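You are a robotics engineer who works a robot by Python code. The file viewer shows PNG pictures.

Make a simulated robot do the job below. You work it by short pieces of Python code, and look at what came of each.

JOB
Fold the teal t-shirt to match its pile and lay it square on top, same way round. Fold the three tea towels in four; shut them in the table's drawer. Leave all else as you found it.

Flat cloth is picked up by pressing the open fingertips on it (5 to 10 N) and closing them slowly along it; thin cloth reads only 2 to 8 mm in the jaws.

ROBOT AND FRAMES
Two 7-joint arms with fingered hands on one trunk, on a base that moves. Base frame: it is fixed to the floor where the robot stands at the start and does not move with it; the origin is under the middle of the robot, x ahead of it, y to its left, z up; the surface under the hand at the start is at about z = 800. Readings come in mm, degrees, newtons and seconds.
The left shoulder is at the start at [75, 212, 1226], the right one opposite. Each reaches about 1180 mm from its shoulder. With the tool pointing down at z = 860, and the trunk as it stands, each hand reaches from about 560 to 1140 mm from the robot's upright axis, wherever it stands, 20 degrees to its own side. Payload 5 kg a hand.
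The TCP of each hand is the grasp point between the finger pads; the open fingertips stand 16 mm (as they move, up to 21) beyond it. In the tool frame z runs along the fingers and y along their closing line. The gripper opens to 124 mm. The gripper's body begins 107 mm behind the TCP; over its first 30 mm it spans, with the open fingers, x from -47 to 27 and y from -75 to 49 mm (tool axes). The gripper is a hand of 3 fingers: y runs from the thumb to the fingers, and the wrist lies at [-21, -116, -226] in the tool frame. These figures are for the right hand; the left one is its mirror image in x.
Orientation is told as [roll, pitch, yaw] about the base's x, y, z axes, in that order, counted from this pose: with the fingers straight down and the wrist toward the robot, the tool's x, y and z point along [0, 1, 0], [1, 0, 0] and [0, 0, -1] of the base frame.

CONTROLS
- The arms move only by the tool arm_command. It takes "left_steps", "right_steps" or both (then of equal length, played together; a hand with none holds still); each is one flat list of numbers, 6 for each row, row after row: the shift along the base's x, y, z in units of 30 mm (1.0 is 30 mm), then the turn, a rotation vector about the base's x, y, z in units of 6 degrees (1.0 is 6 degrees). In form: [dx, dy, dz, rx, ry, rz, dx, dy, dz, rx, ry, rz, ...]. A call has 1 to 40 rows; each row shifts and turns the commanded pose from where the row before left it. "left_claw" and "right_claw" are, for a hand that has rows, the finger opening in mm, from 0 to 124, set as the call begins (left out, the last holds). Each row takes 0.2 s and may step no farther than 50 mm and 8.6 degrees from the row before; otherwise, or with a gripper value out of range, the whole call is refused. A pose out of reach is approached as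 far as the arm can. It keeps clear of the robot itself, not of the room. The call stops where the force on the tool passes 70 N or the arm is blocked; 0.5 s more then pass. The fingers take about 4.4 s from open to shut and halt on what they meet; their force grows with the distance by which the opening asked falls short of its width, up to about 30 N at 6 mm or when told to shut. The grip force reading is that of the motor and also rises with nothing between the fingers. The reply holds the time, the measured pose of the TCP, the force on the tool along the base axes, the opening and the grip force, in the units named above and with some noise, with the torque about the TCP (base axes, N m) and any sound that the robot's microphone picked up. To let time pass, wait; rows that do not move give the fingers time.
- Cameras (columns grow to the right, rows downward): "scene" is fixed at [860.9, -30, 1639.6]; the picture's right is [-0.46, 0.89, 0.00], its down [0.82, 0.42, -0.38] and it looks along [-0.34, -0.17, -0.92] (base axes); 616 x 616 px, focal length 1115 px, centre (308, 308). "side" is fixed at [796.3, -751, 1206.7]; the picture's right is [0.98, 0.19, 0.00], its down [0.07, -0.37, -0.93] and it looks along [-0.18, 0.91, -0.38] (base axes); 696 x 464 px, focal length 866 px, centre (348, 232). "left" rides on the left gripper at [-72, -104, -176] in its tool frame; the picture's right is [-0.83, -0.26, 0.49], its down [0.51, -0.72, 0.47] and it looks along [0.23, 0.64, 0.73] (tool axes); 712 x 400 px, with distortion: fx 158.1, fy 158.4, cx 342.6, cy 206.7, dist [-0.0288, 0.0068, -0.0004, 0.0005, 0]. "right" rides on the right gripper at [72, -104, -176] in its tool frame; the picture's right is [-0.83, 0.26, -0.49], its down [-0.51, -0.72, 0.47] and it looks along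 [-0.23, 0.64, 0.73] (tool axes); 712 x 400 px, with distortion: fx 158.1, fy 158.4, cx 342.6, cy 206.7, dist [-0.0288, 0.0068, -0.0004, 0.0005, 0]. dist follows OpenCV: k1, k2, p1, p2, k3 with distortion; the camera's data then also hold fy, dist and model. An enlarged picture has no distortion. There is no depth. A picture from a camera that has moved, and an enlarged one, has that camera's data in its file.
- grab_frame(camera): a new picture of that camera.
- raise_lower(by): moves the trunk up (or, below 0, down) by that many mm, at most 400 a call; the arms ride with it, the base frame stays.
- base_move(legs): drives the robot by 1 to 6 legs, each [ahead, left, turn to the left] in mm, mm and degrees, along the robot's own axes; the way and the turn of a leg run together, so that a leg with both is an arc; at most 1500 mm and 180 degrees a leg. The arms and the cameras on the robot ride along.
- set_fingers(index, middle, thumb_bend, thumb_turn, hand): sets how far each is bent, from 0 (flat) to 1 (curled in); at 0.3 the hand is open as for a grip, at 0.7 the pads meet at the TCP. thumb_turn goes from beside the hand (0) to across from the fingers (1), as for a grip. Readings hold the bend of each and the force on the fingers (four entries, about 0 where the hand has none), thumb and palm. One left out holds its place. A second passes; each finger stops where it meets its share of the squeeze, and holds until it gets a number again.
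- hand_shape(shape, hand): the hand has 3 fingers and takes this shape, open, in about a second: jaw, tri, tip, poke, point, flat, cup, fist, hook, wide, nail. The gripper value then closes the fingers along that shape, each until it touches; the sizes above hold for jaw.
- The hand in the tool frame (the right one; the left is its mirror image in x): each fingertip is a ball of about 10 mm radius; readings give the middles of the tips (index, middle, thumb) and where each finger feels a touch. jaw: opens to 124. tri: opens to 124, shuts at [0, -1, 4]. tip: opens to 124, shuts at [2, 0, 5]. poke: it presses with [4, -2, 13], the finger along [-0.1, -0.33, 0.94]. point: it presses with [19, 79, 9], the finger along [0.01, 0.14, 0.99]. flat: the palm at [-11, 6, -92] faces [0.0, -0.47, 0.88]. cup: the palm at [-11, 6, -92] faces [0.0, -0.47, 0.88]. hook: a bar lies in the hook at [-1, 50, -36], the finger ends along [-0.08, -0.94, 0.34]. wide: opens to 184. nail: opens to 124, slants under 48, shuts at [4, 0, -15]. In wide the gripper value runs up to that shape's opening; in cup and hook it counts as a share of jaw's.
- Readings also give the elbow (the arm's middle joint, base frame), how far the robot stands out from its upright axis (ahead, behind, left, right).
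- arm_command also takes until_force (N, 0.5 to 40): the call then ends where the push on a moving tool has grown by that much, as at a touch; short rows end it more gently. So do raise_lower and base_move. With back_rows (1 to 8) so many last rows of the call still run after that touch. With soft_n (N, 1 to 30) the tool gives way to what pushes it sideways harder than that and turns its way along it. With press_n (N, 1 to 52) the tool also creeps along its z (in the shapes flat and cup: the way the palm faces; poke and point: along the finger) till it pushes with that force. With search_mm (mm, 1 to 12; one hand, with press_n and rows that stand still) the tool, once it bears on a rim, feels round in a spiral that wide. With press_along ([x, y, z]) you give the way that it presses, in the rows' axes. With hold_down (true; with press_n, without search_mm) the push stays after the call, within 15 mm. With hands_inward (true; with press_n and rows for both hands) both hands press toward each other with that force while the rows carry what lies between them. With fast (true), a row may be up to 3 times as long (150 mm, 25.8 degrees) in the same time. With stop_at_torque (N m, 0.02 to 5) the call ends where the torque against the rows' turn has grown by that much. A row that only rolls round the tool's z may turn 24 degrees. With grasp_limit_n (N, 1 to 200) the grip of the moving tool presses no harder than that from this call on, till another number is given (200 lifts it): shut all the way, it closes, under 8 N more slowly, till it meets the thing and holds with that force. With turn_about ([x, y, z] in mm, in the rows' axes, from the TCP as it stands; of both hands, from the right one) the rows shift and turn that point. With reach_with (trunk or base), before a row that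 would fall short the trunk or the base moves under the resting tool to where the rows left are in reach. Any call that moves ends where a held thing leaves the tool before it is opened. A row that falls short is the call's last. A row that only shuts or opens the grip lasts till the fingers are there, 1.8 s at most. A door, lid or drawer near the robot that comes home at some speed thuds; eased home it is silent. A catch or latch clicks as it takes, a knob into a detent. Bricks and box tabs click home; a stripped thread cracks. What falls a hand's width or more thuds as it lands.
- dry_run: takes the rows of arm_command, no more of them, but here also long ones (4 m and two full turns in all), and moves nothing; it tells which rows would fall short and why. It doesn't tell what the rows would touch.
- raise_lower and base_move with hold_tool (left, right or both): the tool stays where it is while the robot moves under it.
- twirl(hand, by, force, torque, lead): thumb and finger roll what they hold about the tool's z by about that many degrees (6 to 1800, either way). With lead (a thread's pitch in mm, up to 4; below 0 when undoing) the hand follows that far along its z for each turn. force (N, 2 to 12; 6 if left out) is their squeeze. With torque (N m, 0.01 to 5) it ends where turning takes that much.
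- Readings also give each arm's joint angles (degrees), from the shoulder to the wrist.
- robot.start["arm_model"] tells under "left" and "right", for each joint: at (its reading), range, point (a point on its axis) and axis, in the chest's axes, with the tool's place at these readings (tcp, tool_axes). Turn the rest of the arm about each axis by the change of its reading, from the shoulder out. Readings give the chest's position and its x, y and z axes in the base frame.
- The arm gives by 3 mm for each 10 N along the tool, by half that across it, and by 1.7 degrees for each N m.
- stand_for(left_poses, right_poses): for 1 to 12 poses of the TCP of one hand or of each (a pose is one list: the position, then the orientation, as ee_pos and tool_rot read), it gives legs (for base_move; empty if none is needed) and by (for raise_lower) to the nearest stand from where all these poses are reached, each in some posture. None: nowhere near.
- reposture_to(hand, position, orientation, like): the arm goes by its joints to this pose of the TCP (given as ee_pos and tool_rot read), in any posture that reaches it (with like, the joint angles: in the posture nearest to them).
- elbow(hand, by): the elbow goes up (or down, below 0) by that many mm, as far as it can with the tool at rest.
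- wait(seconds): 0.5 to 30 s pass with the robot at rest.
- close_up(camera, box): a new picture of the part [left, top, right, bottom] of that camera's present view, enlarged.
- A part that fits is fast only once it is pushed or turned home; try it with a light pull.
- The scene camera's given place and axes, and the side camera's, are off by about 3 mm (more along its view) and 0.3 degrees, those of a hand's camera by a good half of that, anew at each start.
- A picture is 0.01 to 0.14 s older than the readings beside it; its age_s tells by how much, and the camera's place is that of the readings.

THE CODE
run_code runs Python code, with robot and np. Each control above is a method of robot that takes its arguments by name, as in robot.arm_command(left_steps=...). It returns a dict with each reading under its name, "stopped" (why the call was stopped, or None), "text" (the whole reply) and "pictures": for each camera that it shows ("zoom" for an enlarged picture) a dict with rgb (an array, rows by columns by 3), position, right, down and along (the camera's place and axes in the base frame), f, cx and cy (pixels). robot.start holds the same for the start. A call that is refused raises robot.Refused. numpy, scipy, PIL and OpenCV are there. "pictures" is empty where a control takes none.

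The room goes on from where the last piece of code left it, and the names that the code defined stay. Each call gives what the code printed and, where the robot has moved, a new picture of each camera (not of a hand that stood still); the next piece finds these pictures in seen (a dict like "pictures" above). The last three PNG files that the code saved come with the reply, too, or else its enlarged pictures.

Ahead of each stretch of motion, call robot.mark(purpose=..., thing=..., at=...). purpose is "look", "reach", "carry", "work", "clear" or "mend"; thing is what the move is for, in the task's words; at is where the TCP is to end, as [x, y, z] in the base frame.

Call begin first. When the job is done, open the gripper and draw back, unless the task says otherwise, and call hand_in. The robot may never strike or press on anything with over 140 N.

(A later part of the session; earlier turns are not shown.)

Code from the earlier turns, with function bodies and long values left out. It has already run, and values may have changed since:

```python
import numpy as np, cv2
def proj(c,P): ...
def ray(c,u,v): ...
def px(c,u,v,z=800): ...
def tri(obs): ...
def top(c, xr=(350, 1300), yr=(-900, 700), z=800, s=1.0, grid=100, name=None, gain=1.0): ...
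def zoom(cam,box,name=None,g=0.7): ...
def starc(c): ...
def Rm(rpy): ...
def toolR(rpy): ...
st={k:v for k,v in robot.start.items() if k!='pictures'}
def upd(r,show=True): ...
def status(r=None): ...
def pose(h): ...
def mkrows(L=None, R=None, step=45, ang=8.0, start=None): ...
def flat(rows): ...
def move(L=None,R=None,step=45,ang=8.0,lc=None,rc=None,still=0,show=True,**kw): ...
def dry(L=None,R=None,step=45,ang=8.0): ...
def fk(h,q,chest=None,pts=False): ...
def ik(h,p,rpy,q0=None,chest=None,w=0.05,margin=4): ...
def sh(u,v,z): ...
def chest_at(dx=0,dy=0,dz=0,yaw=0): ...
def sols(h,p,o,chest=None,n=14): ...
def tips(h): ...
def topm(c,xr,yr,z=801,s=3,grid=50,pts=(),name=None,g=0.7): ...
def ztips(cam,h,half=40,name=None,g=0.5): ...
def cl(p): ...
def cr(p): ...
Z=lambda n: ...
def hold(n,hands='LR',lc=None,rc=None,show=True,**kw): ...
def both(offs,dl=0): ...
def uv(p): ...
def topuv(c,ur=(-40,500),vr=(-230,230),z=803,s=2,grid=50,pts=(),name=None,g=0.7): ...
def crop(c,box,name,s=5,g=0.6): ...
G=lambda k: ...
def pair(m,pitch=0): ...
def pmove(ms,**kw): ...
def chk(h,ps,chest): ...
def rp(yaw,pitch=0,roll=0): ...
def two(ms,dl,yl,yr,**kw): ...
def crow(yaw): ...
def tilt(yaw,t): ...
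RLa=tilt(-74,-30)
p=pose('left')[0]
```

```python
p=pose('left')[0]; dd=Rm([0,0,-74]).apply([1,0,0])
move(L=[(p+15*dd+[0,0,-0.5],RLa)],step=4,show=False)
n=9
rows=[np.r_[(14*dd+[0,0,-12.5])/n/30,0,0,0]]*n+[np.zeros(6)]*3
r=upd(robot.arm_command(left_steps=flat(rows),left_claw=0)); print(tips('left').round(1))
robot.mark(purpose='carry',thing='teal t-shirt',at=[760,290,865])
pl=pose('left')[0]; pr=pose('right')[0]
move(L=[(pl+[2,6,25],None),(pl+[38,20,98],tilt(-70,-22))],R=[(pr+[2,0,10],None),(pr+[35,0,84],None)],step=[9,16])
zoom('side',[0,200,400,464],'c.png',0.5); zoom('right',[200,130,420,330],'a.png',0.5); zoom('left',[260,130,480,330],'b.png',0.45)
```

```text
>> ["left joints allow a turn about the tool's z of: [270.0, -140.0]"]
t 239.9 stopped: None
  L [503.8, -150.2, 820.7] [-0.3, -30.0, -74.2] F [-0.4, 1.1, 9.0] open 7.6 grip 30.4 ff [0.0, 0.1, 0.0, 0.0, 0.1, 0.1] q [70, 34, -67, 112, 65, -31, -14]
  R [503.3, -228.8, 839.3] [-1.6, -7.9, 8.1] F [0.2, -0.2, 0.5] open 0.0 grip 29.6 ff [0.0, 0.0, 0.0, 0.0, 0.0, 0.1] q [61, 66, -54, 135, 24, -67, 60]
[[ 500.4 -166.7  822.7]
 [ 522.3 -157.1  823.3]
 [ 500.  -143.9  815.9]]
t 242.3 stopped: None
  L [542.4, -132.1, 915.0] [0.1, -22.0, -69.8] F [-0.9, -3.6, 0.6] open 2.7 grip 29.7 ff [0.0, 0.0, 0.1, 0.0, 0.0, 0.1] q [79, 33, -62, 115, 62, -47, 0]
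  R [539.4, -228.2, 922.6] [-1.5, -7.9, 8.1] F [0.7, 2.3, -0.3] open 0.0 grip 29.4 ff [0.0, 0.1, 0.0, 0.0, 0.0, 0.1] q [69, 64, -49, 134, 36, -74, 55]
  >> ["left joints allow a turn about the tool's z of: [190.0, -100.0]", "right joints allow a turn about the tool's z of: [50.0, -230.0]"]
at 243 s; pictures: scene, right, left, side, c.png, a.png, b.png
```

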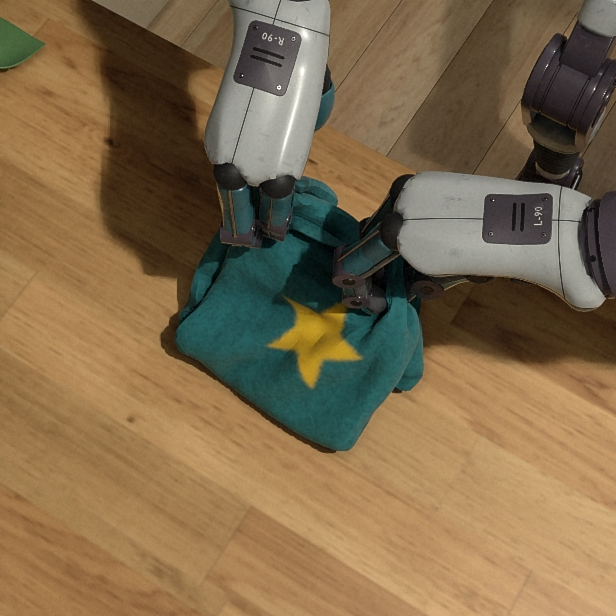

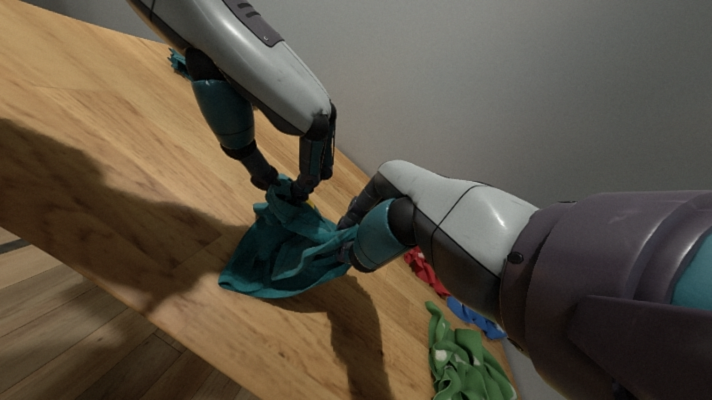

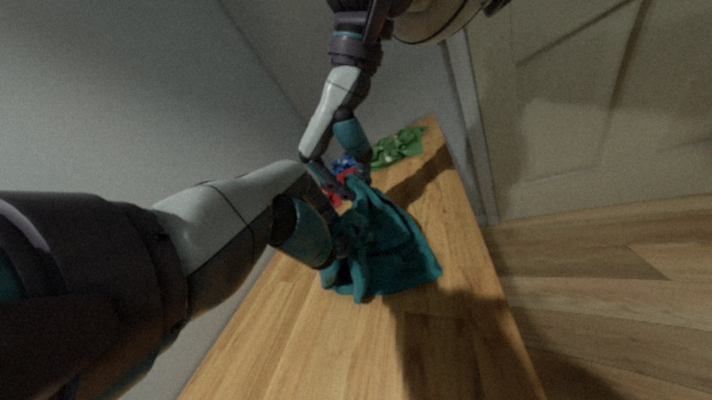

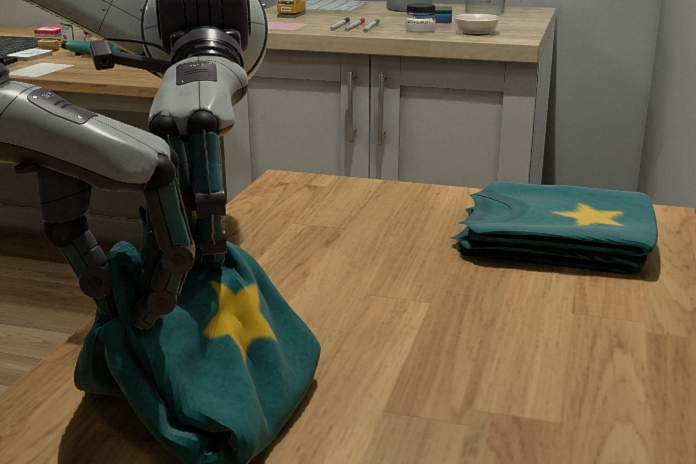

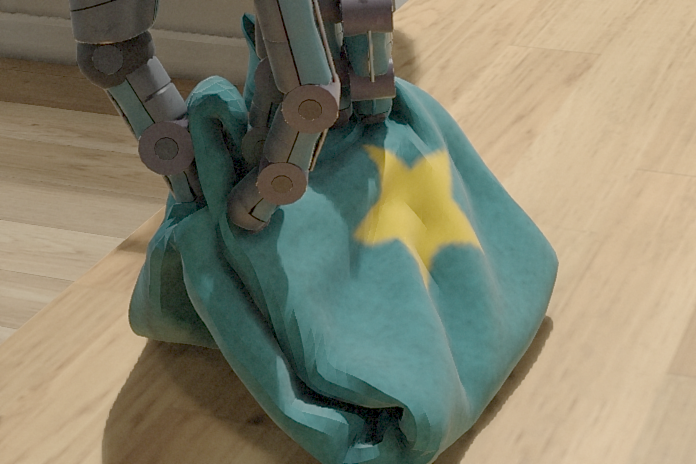

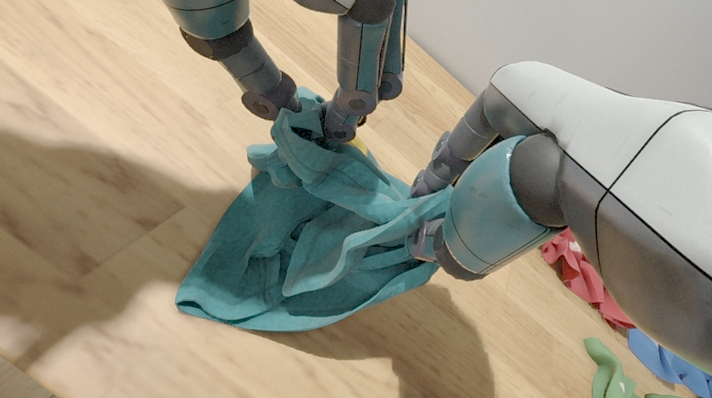

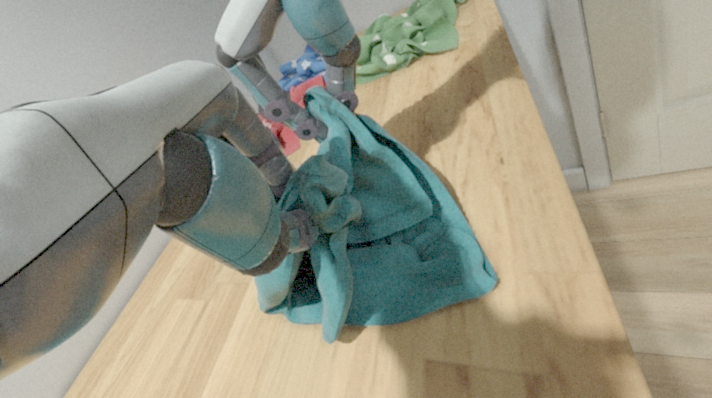

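```python
robot.mark(purpose='mend',thing='teal t-shirt',at=[490,-143,818])
RRb=Rm([18,0,0])*rp(12,-8)
move(L=[([518,-130,868],tilt(-60,-14)),([503,-130,852],tilt(-50,-8))],R=[([514,-228,865],RRb),([504,-228,840],RRb)],step=[16,10],show=False)
move(L=[([499,-130,856],tilt(-40,-5)),([490,-138,868],tilt(-22,-4))],step=[1.5,4],lc=46)
topm(G('left'),(400,660),(-300,-50),z=808,s=3,name='b.png',g=.45,pts=tips('left')); zoom('right',[180,130,420,330],'a.png',0.5); zoom('left',[280,160,460,320],'c.png',0.45); print(tips('left').round())
```

```text
>> ["left joints allow a turn about the tool's z of: [210.0, -70.0]", "right joints allow a turn about the tool's z of: [120.0, -20.0]"]
t 246.6 stopped: None
  L [489.5, -138.0, 868.9] [-0.1, -3.8, -22.1] F [0.0, -0.3, 0.5] open 47.2 grip 0.0 ff [0.1, 0.0, 0.1, 0.1, 0.0, 0.0] q [73, 18, -65, 123, 19, -95, 54]
  R [503.4, -229.0, 840.3] [16.3, -11.1, 8.9] F [0.4, -0.1, 1.0] open 0.0 grip 30.0 ff [0.0, 0.1, 0.0, 0.1, 0.0, 0.1] q [53, 74, -48, 131, 32, -41, 64]
  >> ["left joints allow a turn about the tool's z of: [240.0, -30.0]"]
[[ 517. -158.  867.]
 [ 526. -136.  868.]
 [ 458. -125.  862.]]
at 247 s; pictures: scene, right, left, side, b.png, a.png, c.png
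```

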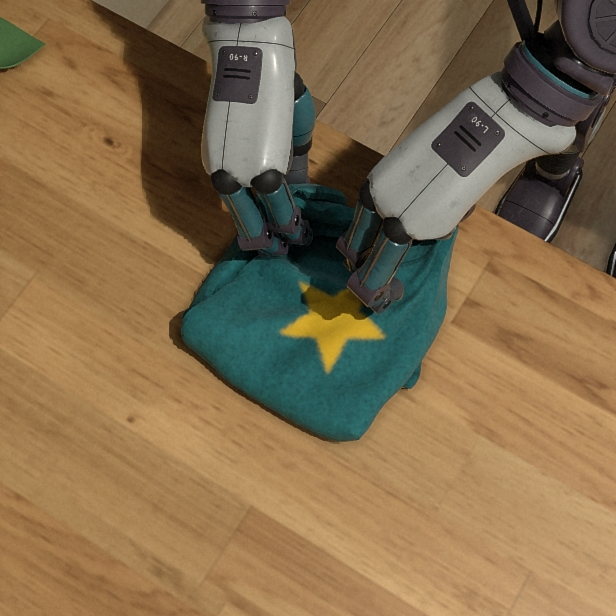

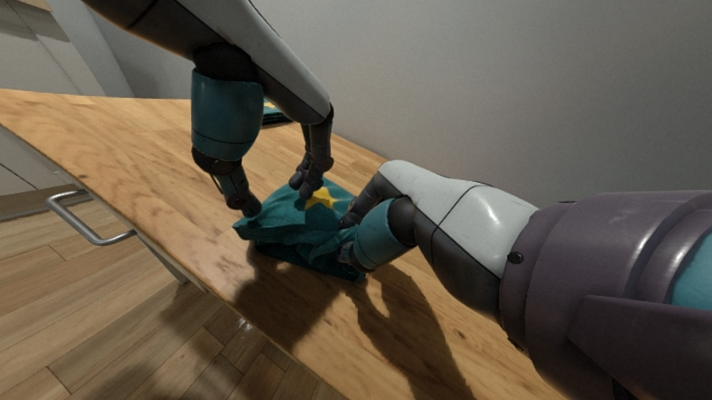

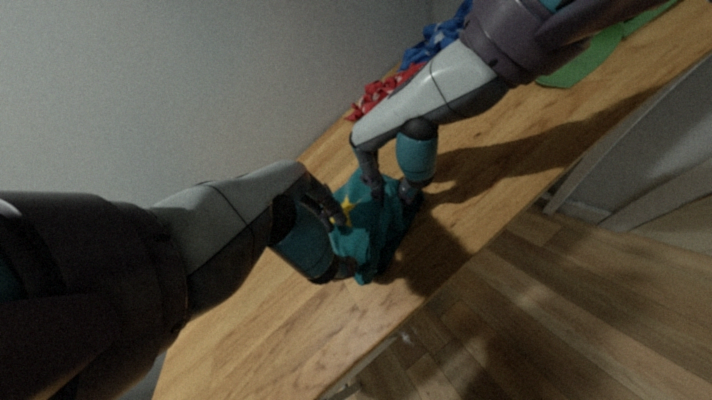

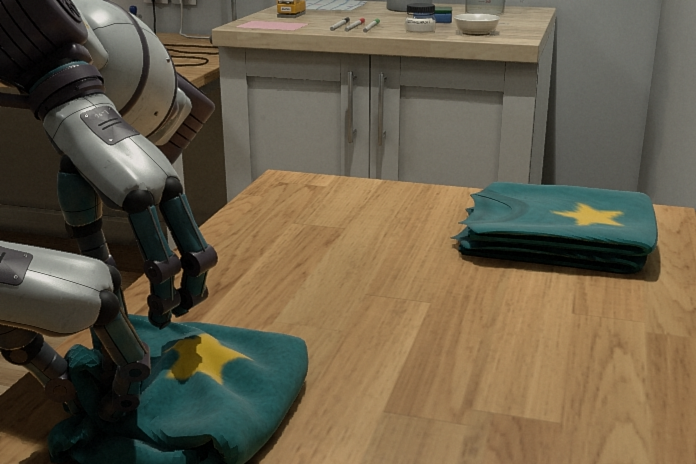

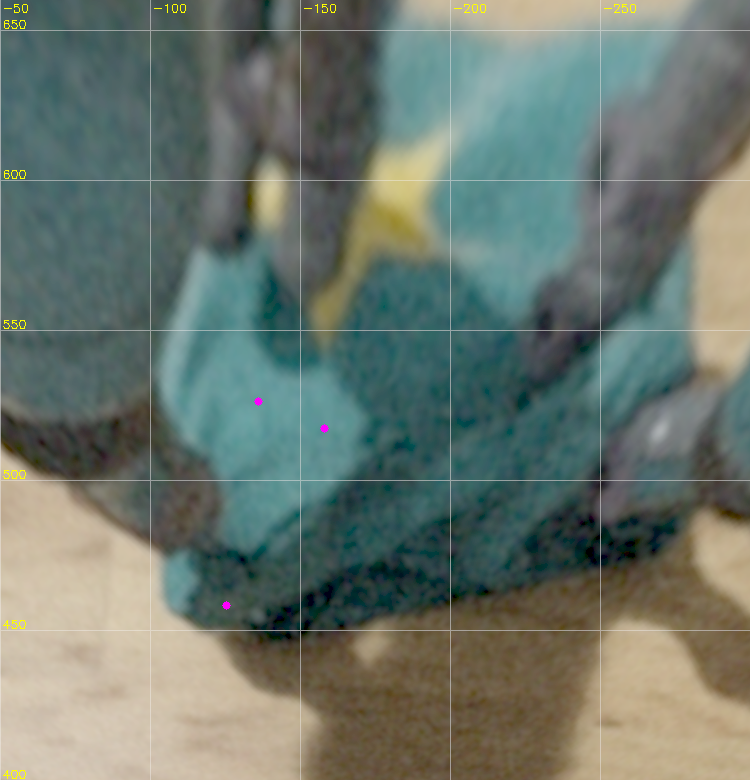

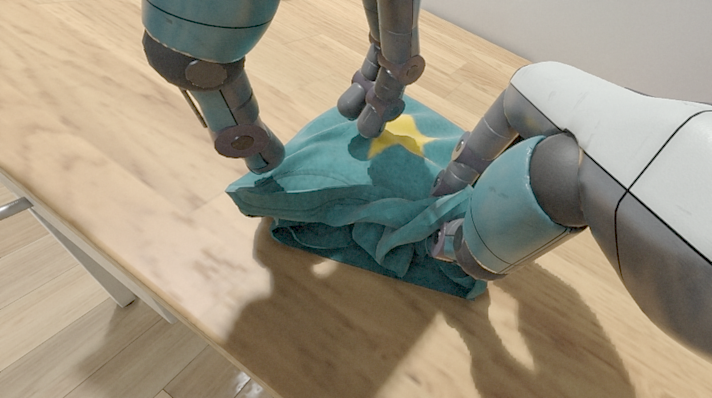

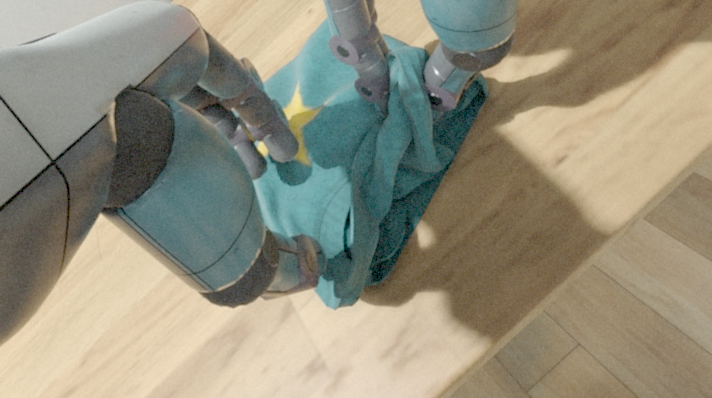

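```python
RLc=tilt(-22,-6)
move(L=[([455,-150,862],RLc),([452,-152,834],RLc),([495,-154,829],RLc),([495,-154,820],RLc)],step=[18,12,10,5],lc=40,show=False)
hold(4,hands='L',press_n=8)
print(tips('left').round(1),st['left_bend'])
zoom('right',[200,160,380,320],'a.png',0.45); zoom('left',[280,170,430,310],'c.png',0.4)
```

```text
>> ["left joints allow a turn about the tool's z of: [240.0, -40.0]"]
t 251.0 stopped: None
  L [495.4, -154.4, 820.4] [0.2, -6.2, -22.1] F [-1.5, -0.9, 7.2] open 40.2 grip 0.1 ff [0.0, 0.0, 0.1, 0.0, 0.1, 0.0] q [70, 18, -68, 120, 12, -89, 55]
  R [503.3, -228.7, 840.2] [16.2, -11.2, 8.9] F [1.0, 0.4, 0.5] open 0.0 grip 29.9 ff [0.0, 0.0, 0.1, 0.0, 0.1, 0.0] q [52, 74, -48, 131, 32, -41, 64]
[[ 520.6 -172.6  818.2]
 [ 529.5 -151.4  819.3]
 [ 467.2 -143.4  813.7]] [0.57, 0.57, 0.57, 1.0]
at 251 s; pictures: scene, left, side, a.png, c.png
```

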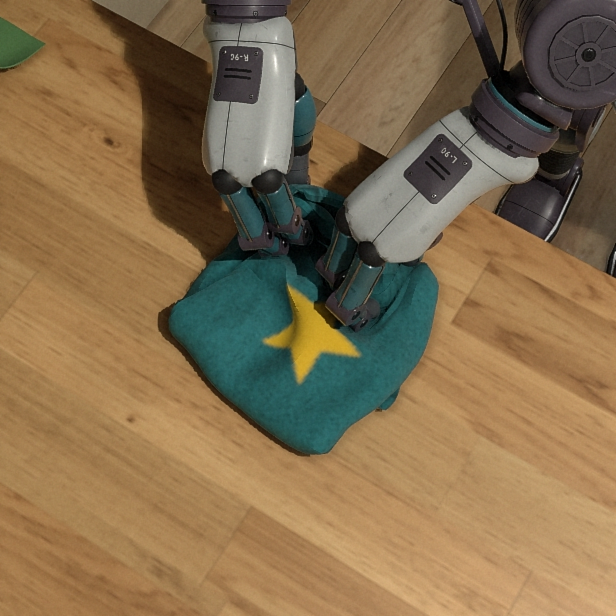

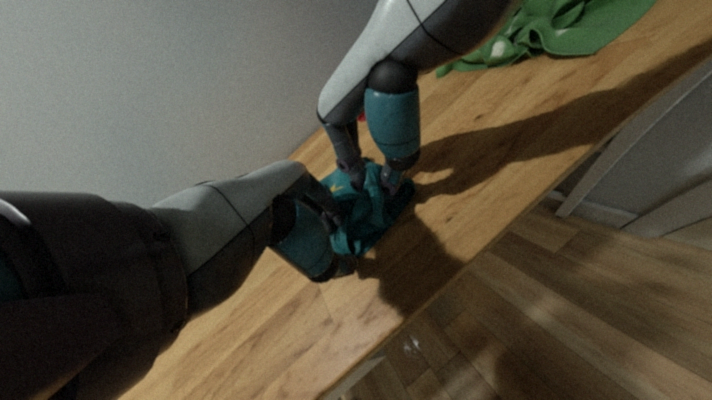

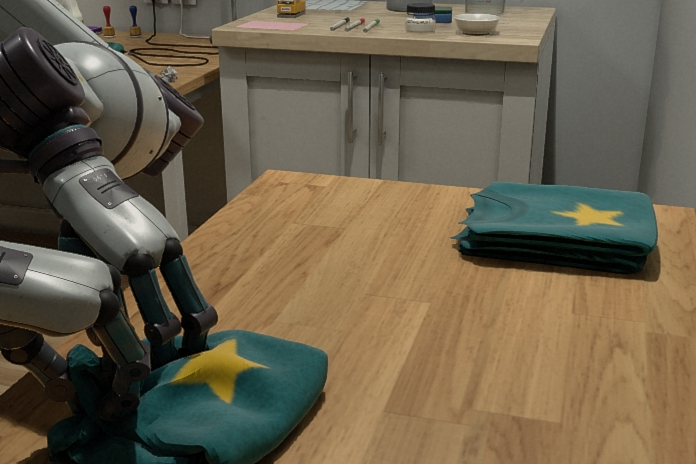

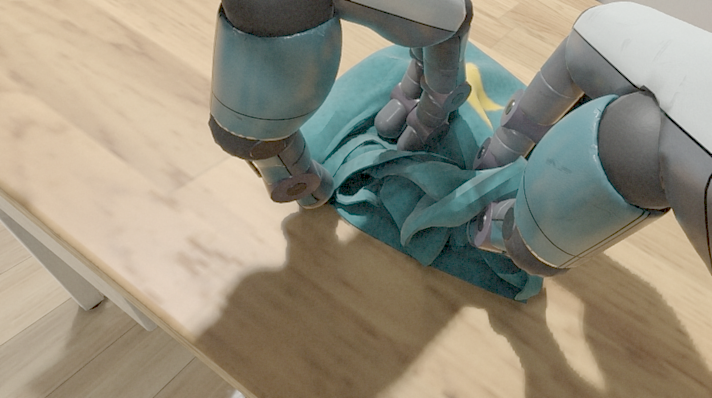

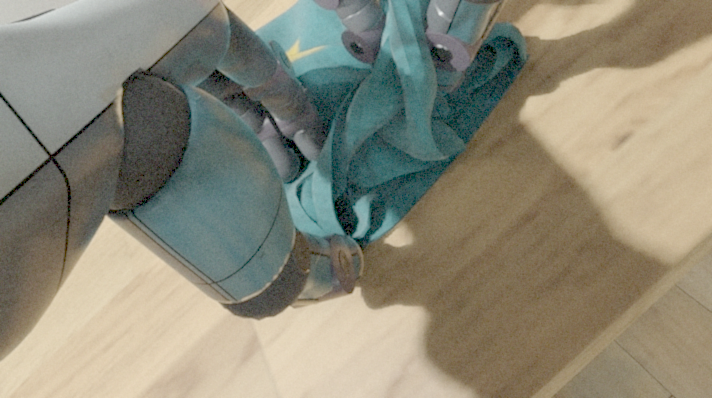

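```python
robot.mark(purpose='clear',thing='teal t-shirt',at=[480,-240,900])
pl=pose('left')[0]; pr=pose('right')[0]
move(L=[(pl+[-8,6,22],None),(pl+[-14,40,75],tilt(-24,0))],R=[(pr+[-8,-4,0],None),(pr+[-16,-8,-2],rp(18,-4))],step=[10,16],show=False)
pr=pose('right')[0]
move(R=[(pr+[-18,-4,0],None)],step=2.5,rc=44,show=False)
move(L=[([500,-90,930],None)],R=[(pr+[-24,-6,45],None),([485,-275,930],rp(22,0))],step=[12,20]) if False else move(R=[(pr+[-24,-6,45],None),([485,-280,925],rp(22,0))],step=[12,20])
topm(G('scene'),(400,720),(-330,-40),z=820,s=3,name='a.png',g=.5); zoom('right',[150,130,400,330],'b.png',0.45); zoom('side',[0,280,360,464],'c.png',0.45)
```

```text
>> ["left joints allow a turn about the tool's z of: [240.0, -30.0]", "right joints allow a turn about the tool's z of: [50.0, -200.0]"]
  >> ["right joints allow a turn about the tool's z of: [50.0, -200.0]"]
t 257.0 stopped: None
  L [481.4, -113.8, 892.5] [-0.2, 0.0, -23.8] F [0.2, -0.3, 0.3] open 40.2 grip 0.1 ff [0.1, 0.0, 0.0, 0.0, 0.0, 0.0] q [74, 20, -61, 125, 26, -98, 52]
  R [485.0, -280.2, 925.2] [0.0, -0.2, 22.0] F [0.2, -0.3, 0.1] open 43.2 grip 0.0 ff [0.0, 0.0, 0.0, 0.0, 0.1, 0.0] q [68, 77, -47, 134, 58, -60, 36]
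  >> ["right joints allow a turn about the tool's z of: [120.0, -210.0]"]
at 257 s; pictures: scene, right, left, side, a.png, b.png, c.png
```

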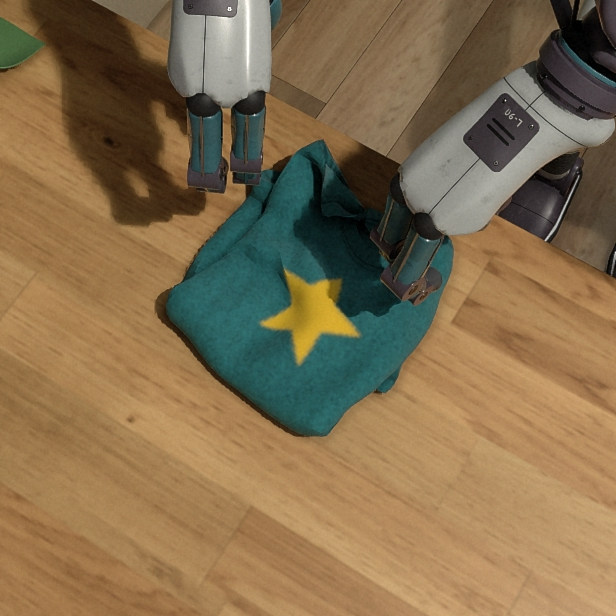

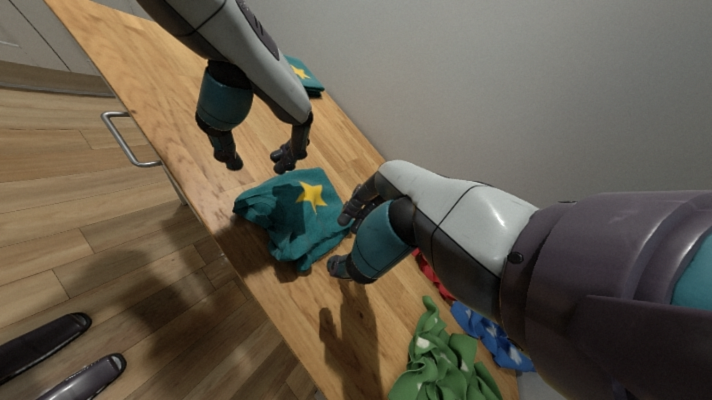

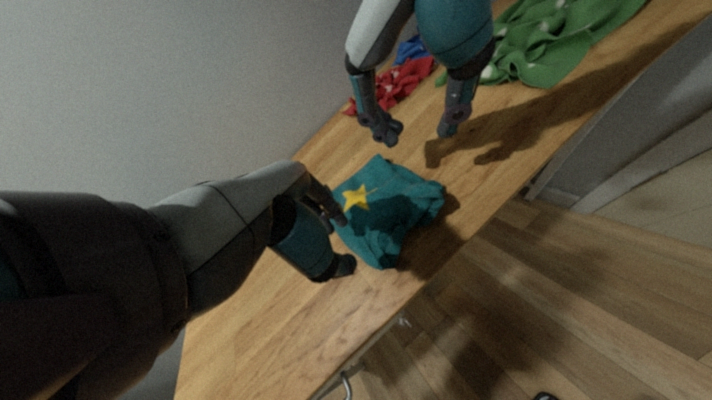

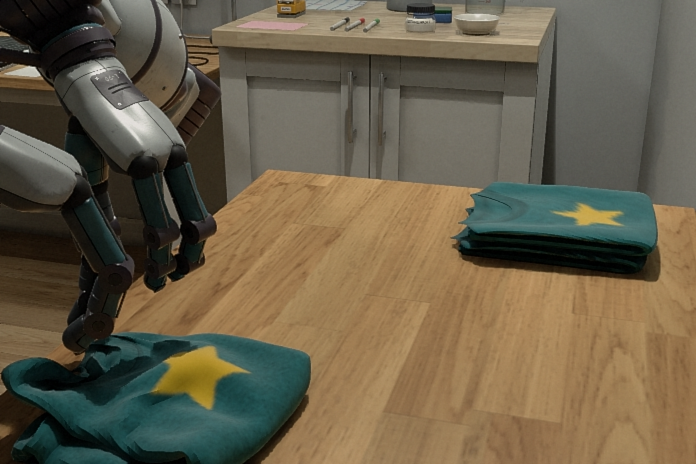

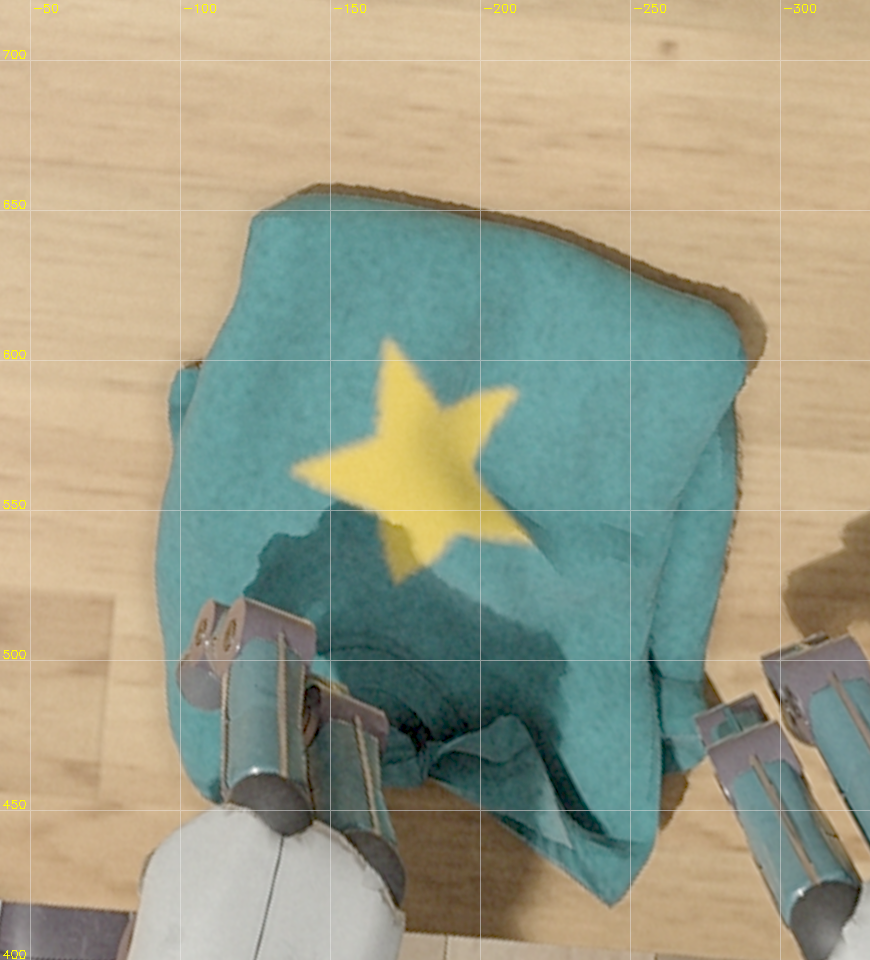

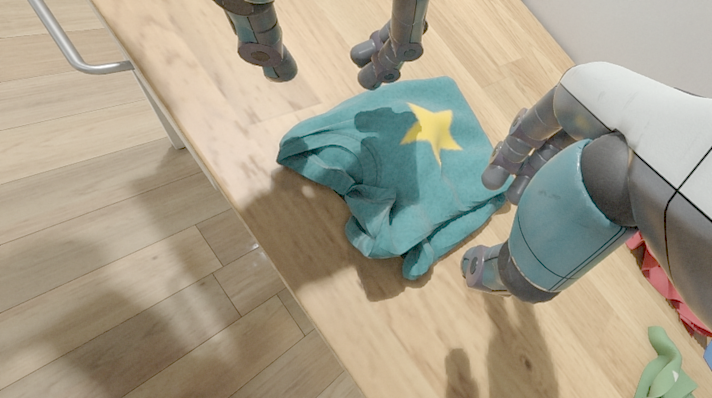

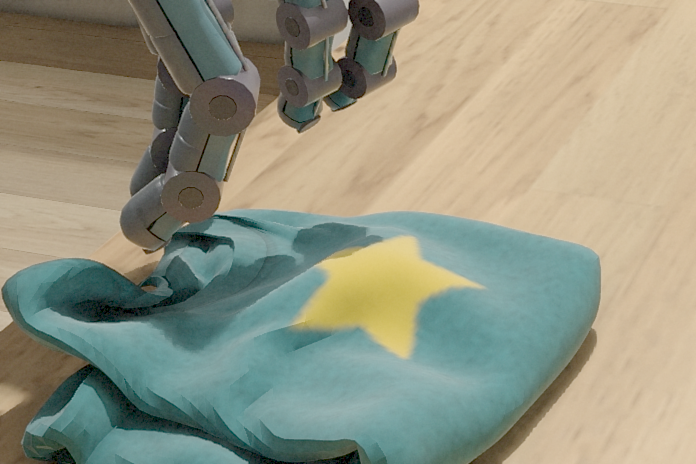

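```python
P=[([620,-212,835],-43),([622,-135,838],-10),([595,40,838],12),([588,200,838],12),([592,315,840],12),([650,302,860],-5),([692,255,885],-25),([740,234,895],-32),([940,230,885],-32)]
dry(L=[(p,rp(y)) for p,y in P],step=70)
# tractrix check
T=np.array([530,-185.]); pts=np.array([p[:2] for p,_ in P],float); L_=95
for a,b in zip(pts[:-1],pts[1:]):
    for s in np.linspace(0,1,60): h=a+(b-a)*s; d=h-T; T=h-d/np.linalg.norm(d)*L_
    print(b,T.round(),round(np.degrees(np.arctan2(*(b-T)[::-1]))))
```

```text
26 every row is in reach
left fingertips at the last pose, as now bent (base frame): [[961.0, 208.0, 880.0], [974.0, 228.0, 880.0], [914.0, 247.0, 881.0]]
[ 622. -135.] [ 538. -180.] 28
[595.  40.] [588. -55.] 86
[588. 200.] [590. 105.] 91
[592. 315.] [590. 220.] 89
[650. 302.] [594. 225.] 54
[692. 255.] [601. 227.] 17
[740. 234.] [645. 233.] 0
[940. 230.] [845. 232.] -1
at 257 s; pictures: scene, side
```

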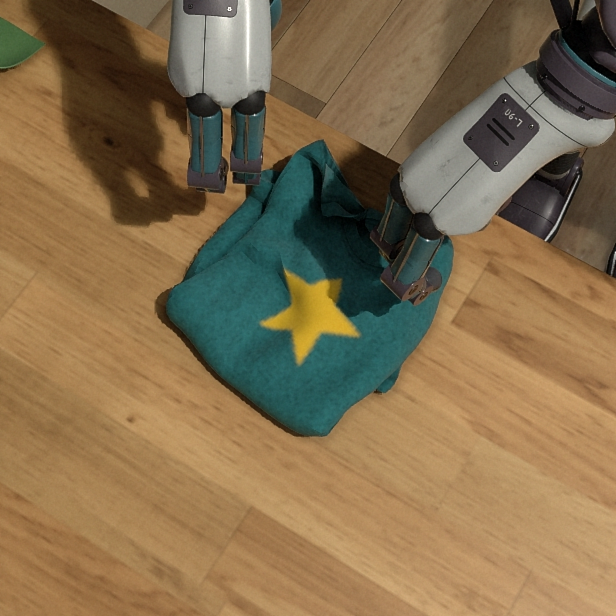

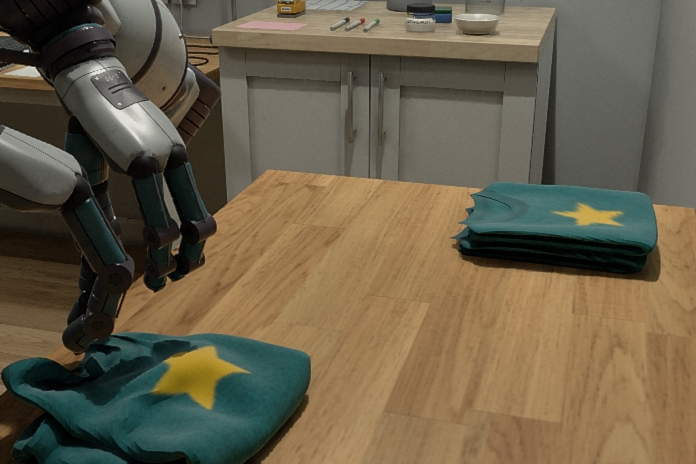

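```python
status()
S=G('scene'); Sd=G('side'); Lc=G('left'); Rc=G('right')
from PIL import Image
Image.fromarray(S['rgb']).save('s.png'); Image.fromarray(Sd['rgb']).save('sd.png'); Image.fromarray(Lc['rgb']).save('l.png')
print(P)
```

```text
t 257.0 stopped: None
  L [481.4, -113.8, 892.5] [-0.2, 0.0, -23.8] F [0.2, -0.3, 0.3] open 40.2 grip 0.1 ff [0.1, 0.0, 0.0, 0.0, 0.0, 0.0] q [74, 20, -61, 125, 26, -98, 52]
  R [485.0, -280.2, 925.2] [0.0, -0.2, 22.0] F [0.2, -0.3, 0.1] open 43.2 grip 0.0 ff [0.0, 0.0, 0.0, 0.0, 0.1, 0.0] q [68, 77, -47, 134, 58, -60, 36]
[([620, -212, 835], -43), ([622, -135, 838], -10), ([595, 40, 838], 12), ([588, 200, 838], 12), ([592, 315, 840], 12), ([650, 302, 860], -5), ([692, 255, 885], -25), ([740, 234, 895], -32), ([940, 230, 885], -32)]
at 257 s; pictures: s.png, sd.png, l.png
```

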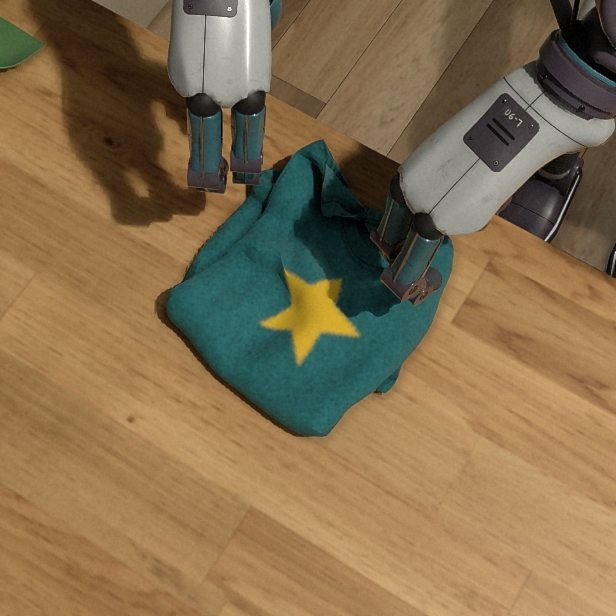

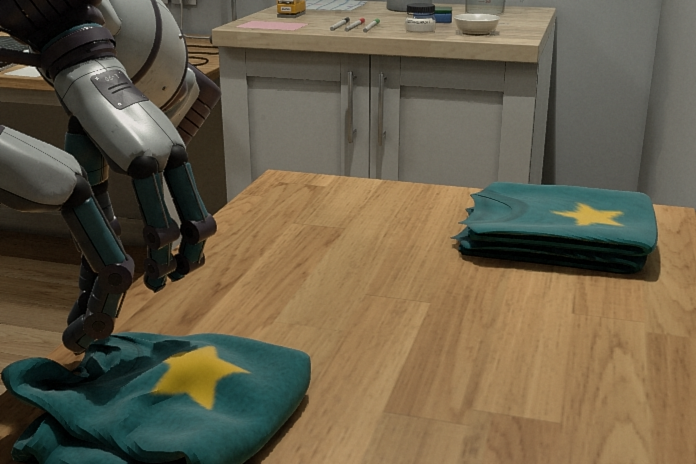

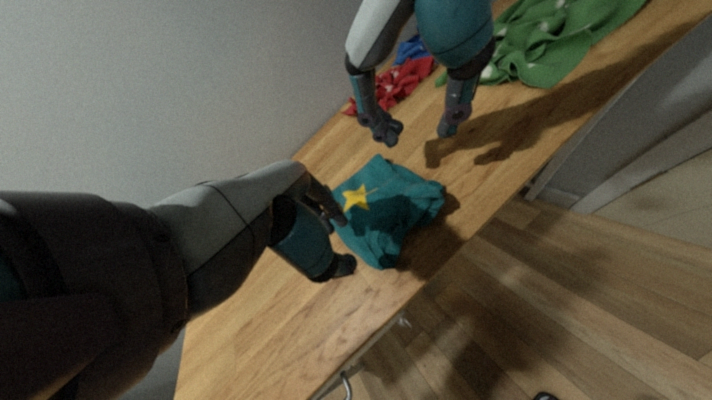

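```python
robot.mark(purpose="reach",thing="folded teal t-shirt",at=[620,-212,818])
r=move(L=[([560,-170,895],[0,0,-35]),([618,-211,872],[0,0,-43]),([620,-212,845],[0,0,-43])],
       R=[([520,-360,950],[0,0,22]),([560,-450,975],[0,0,15]),([570,-480,985],[0,0,10])],lc=46,rc=50)
S=G('scene'); Sd=G('side'); Rc=G('right')
z=zoom('scene',[150,250,400,500],'a.png')
z2=zoom('side',[150,280,400,464],'b.png')
print(tips('left'))
```

```text
t 259.0 stopped: None
  L [619.9, -211.6, 845.3] [0.1, 0.0, -42.8] F [0.1, -0.3, 0.5] open 44.8 grip 0.2 ff [0.0, 0.0, 0.0, 0.0, 0.0, 0.1] q [81, 11, -63, 96, 37, -75, 26]
  R [570.2, -480.1, 985.1] [0.0, -0.1, 9.8] F [0.1, -0.2, 0.2] open 48.3 grip 0.0 ff [0.0, 0.0, 0.0, 0.0, 0.1, 0.0] q [70, 85, -41, 113, 75, -57, 20]
  >> ["left joints allow a turn about the tool's z of: [190.0, -70.0]", "right joints allow a turn about the tool's z of: [150.0, -190.0]"]
[[ 638.72877212 -239.2473736   841.08691643]
 [ 654.6235499  -221.93539526  840.02793333]
 [ 595.3191268  -188.69253302  841.50018032]]
at 259 s; pictures: scene, right, left, side, a.png, b.png
```

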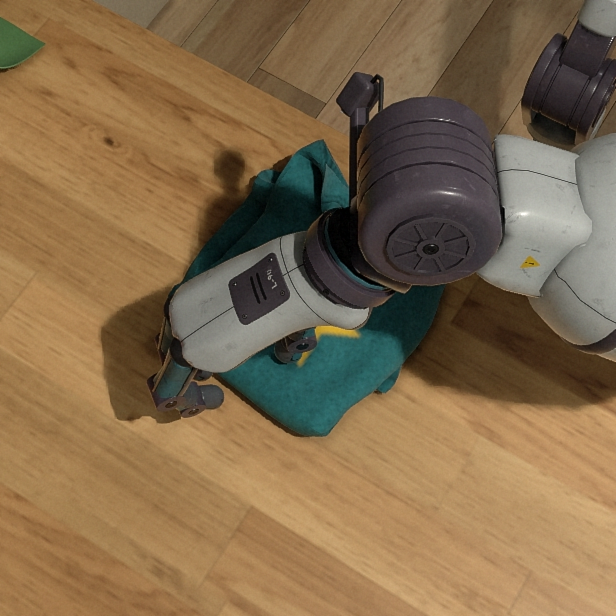

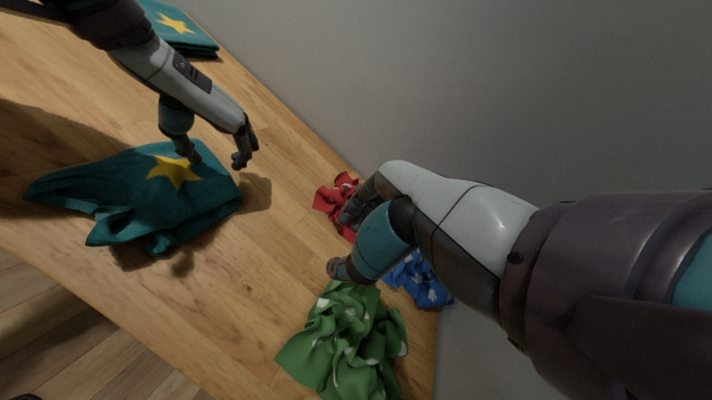

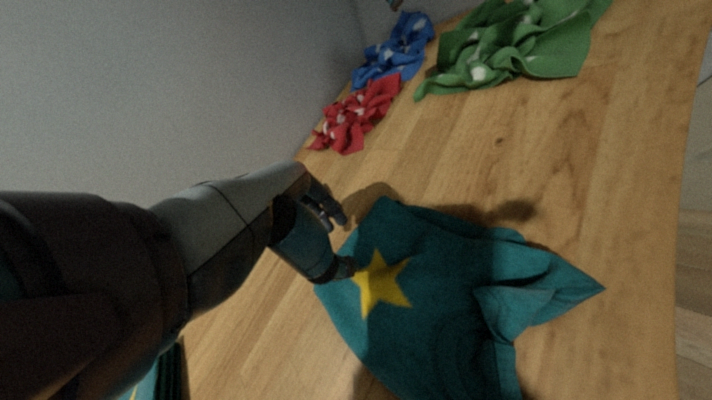

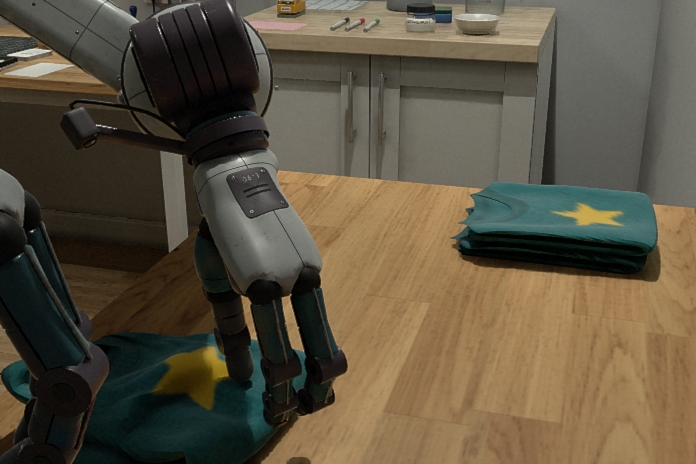

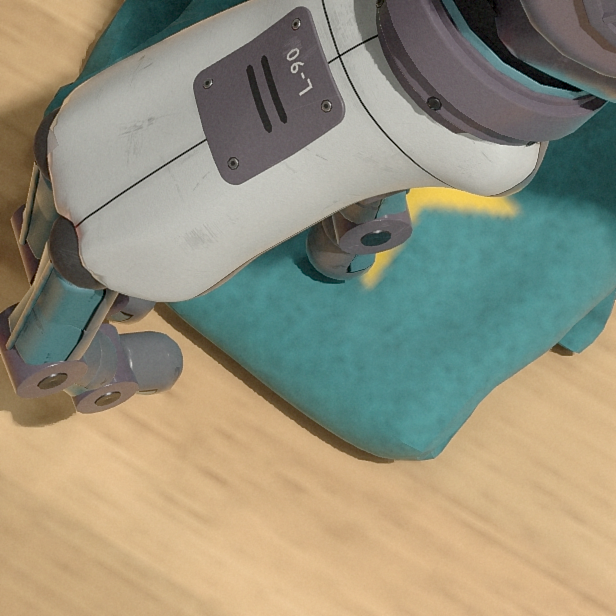

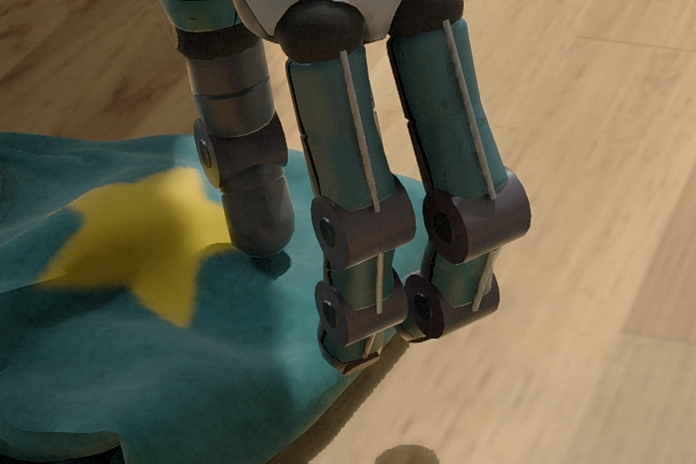

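```python
r=move(L=[([619,-211,823],[0,0,-43])],step=12,show=False)
hold(3,'L',press_n=5)
hold(9,'L',lc=0,press_n=5)
z2=zoom('side',[150,280,400,464],'b.png')
```

```text
>> ["left joints allow a turn about the tool's z of: [190.0, -140.0]"]
t 260.7 stopped: None
  L [618.9, -210.8, 822.6] [0.1, 0.1, -43.3] F [-0.1, 0.4, 4.3] open 45.9 grip 0.2 ff [0.0, 0.1, 0.0, 0.1, 0.0, 0.0] q [80, 11, -64, 95, 36, -73, 25]
  R [569.9, -480.1, 984.7] [-0.1, -0.1, 9.8] F [0.2, 0.1, 0.3] open 48.3 grip 0.1 ff [0.0, 0.0, 0.0, 0.0, 0.0, 0.0] q [70, 85, -42, 113, 75, -57, 20]
t 264.7 stopped: None
  L [618.6, -211.2, 821.5] [0.1, 0.0, -43.3] F [-0.9, 0.3, 4.8] open 0.0 grip 29.8 ff [0.0, 0.1, 0.1, 0.0, 0.0, 0.0] q [80, 11, -64, 95, 36, -73, 25]
  R [569.7, -480.1, 984.8] [-0.1, -0.1, 9.8] F [0.2, -0.2, 0.3] open 48.3 grip 0.1 ff [0.1, 0.1, 0.1, 0.0, 0.1, 0.0] q [70, 85, -42, 113, 75, -57, 20]
at 265 s; pictures: scene, left, side, b.png
```

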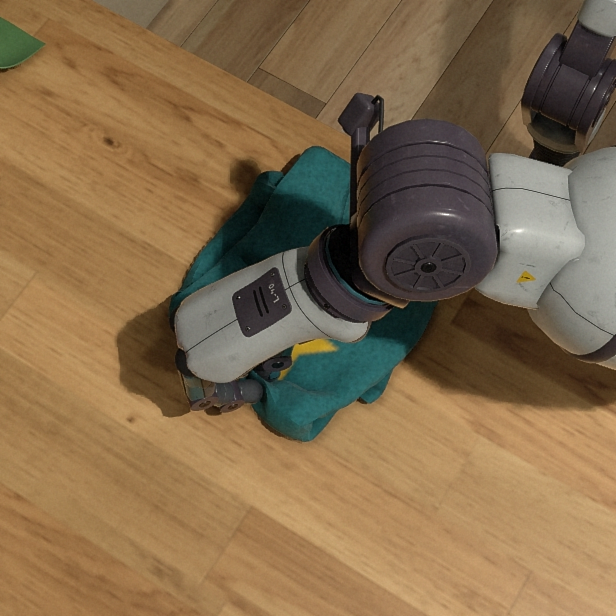

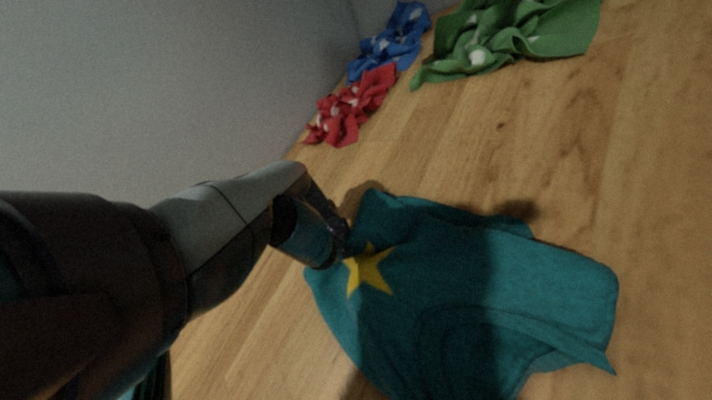

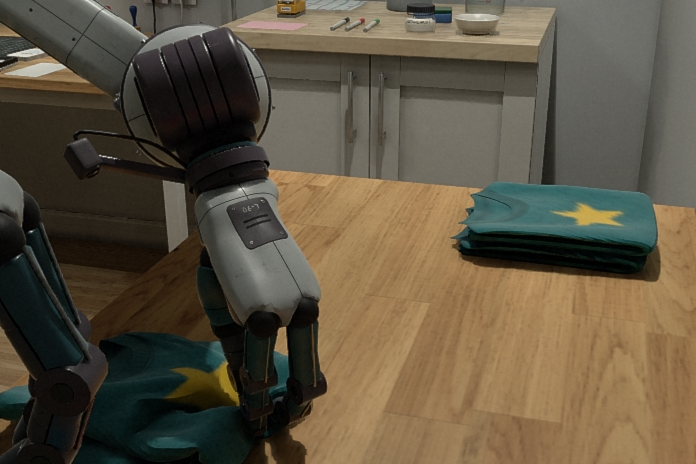

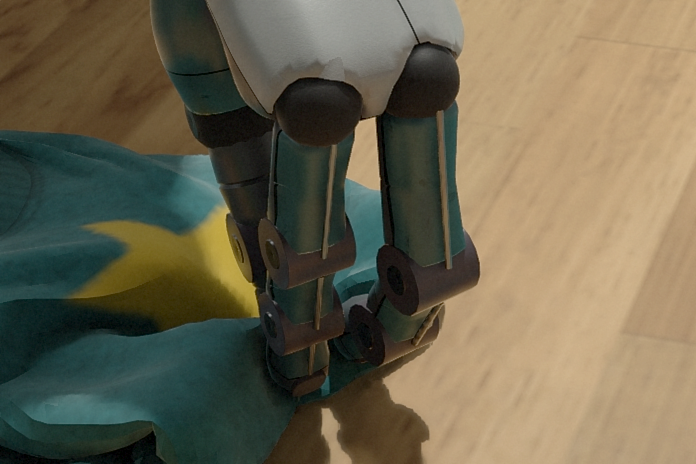

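```python
robot.mark(purpose="carry",thing="folded teal t-shirt",at=[940,230,878])
r=move(L=[([624,-205,834],[0,0,-40]),([630,-135,838],[0,0,-12]),([605,20,838],[0,0,10])],step=25,ang=5)
S=G('scene')
```

```text
t 268.4 stopped: None
  L [605.5, 19.6, 836.0] [0.0, 0.1, 9.9] F [0.3, -0.8, 0.6] open 0.0 grip 30.0 ff [0.0, 0.0, 0.1, 0.0, 0.1, 0.0] q [70, 25, -54, 114, 15, -101, 65]
  R [570.1, -480.6, 984.3] [-0.1, -0.1, 9.8] F [-0.2, -0.4, 0.2] open 48.3 grip 0.1 ff [0.0, 0.0, 0.0, 0.0, 0.1, 0.0] q [70, 85, -42, 113, 75, -57, 20]
  >> ["left joints allow a turn about the tool's z of: [250.0, -20.0]"]
at 269 s; pictures: scene, left, side
```

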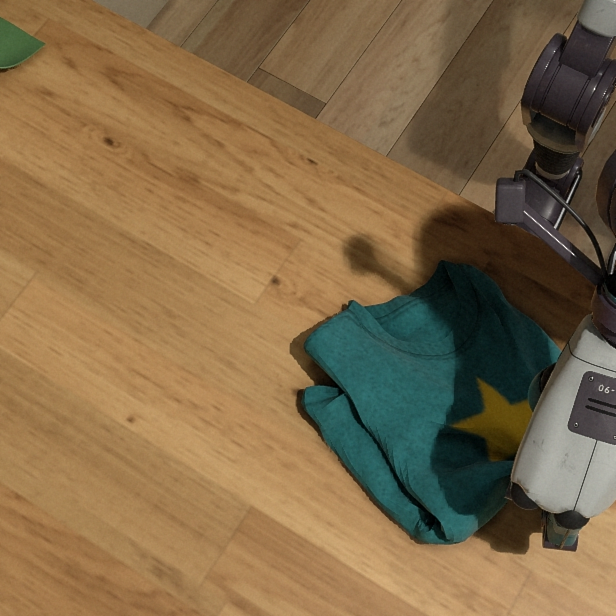

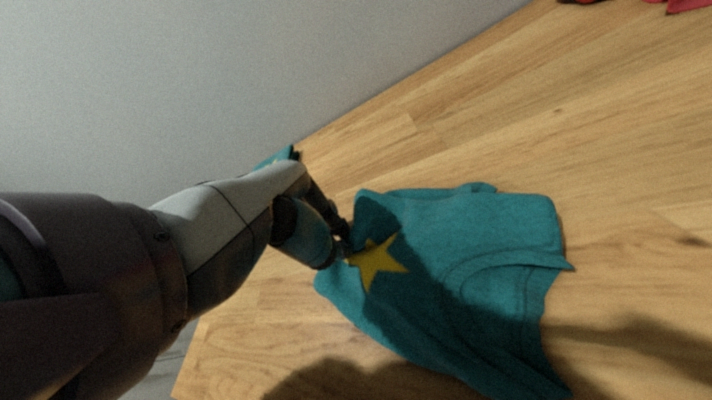

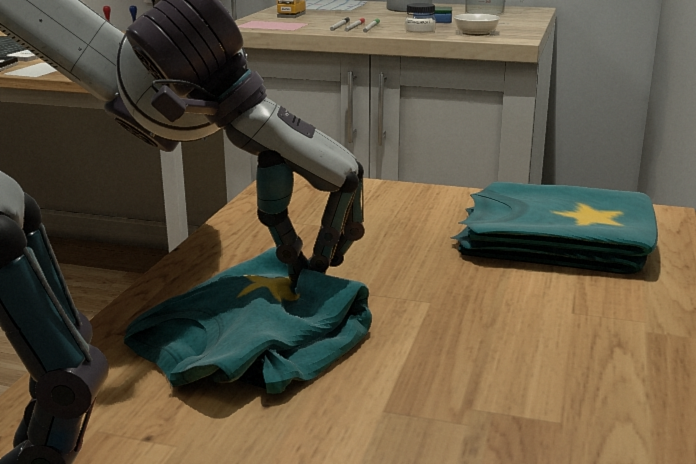

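```python
r=move(L=[([590,200,838],[0,0,12]),([592,300,838],[0,0,10])],step=30,ang=5)
Sd=G('side'); Lc=G('left')
topm(Lc,(380,1050),(-50,450),z=815,s=1.5,name='a.png');
z2=zoom('side',[180,120,696,400],'b.png')
```

```text
t 272.7 stopped: None
  L [591.5, 300.7, 838.2] [-0.2, 0.0, 10.4] F [0.3, -0.7, 0.4] open 0.0 grip 29.8 ff [0.1, 0.0, 0.1, 0.0, 0.1, 0.0] q [58, 56, -38, 120, 32, -81, 56]
  R [569.8, -480.1, 984.7] [-0.1, -0.1, 9.8] F [-0.2, -0.5, 0.5] open 48.3 grip 0.0 ff [0.0, 0.0, 0.0, 0.1, 0.0, 0.1] q [70, 85, -42, 113, 75, -57, 20]
  >> ["left joints allow a turn about the tool's z of: [230.0, -100.0]"]
at 273 s; pictures: scene, left, side, a.png, b.png
```

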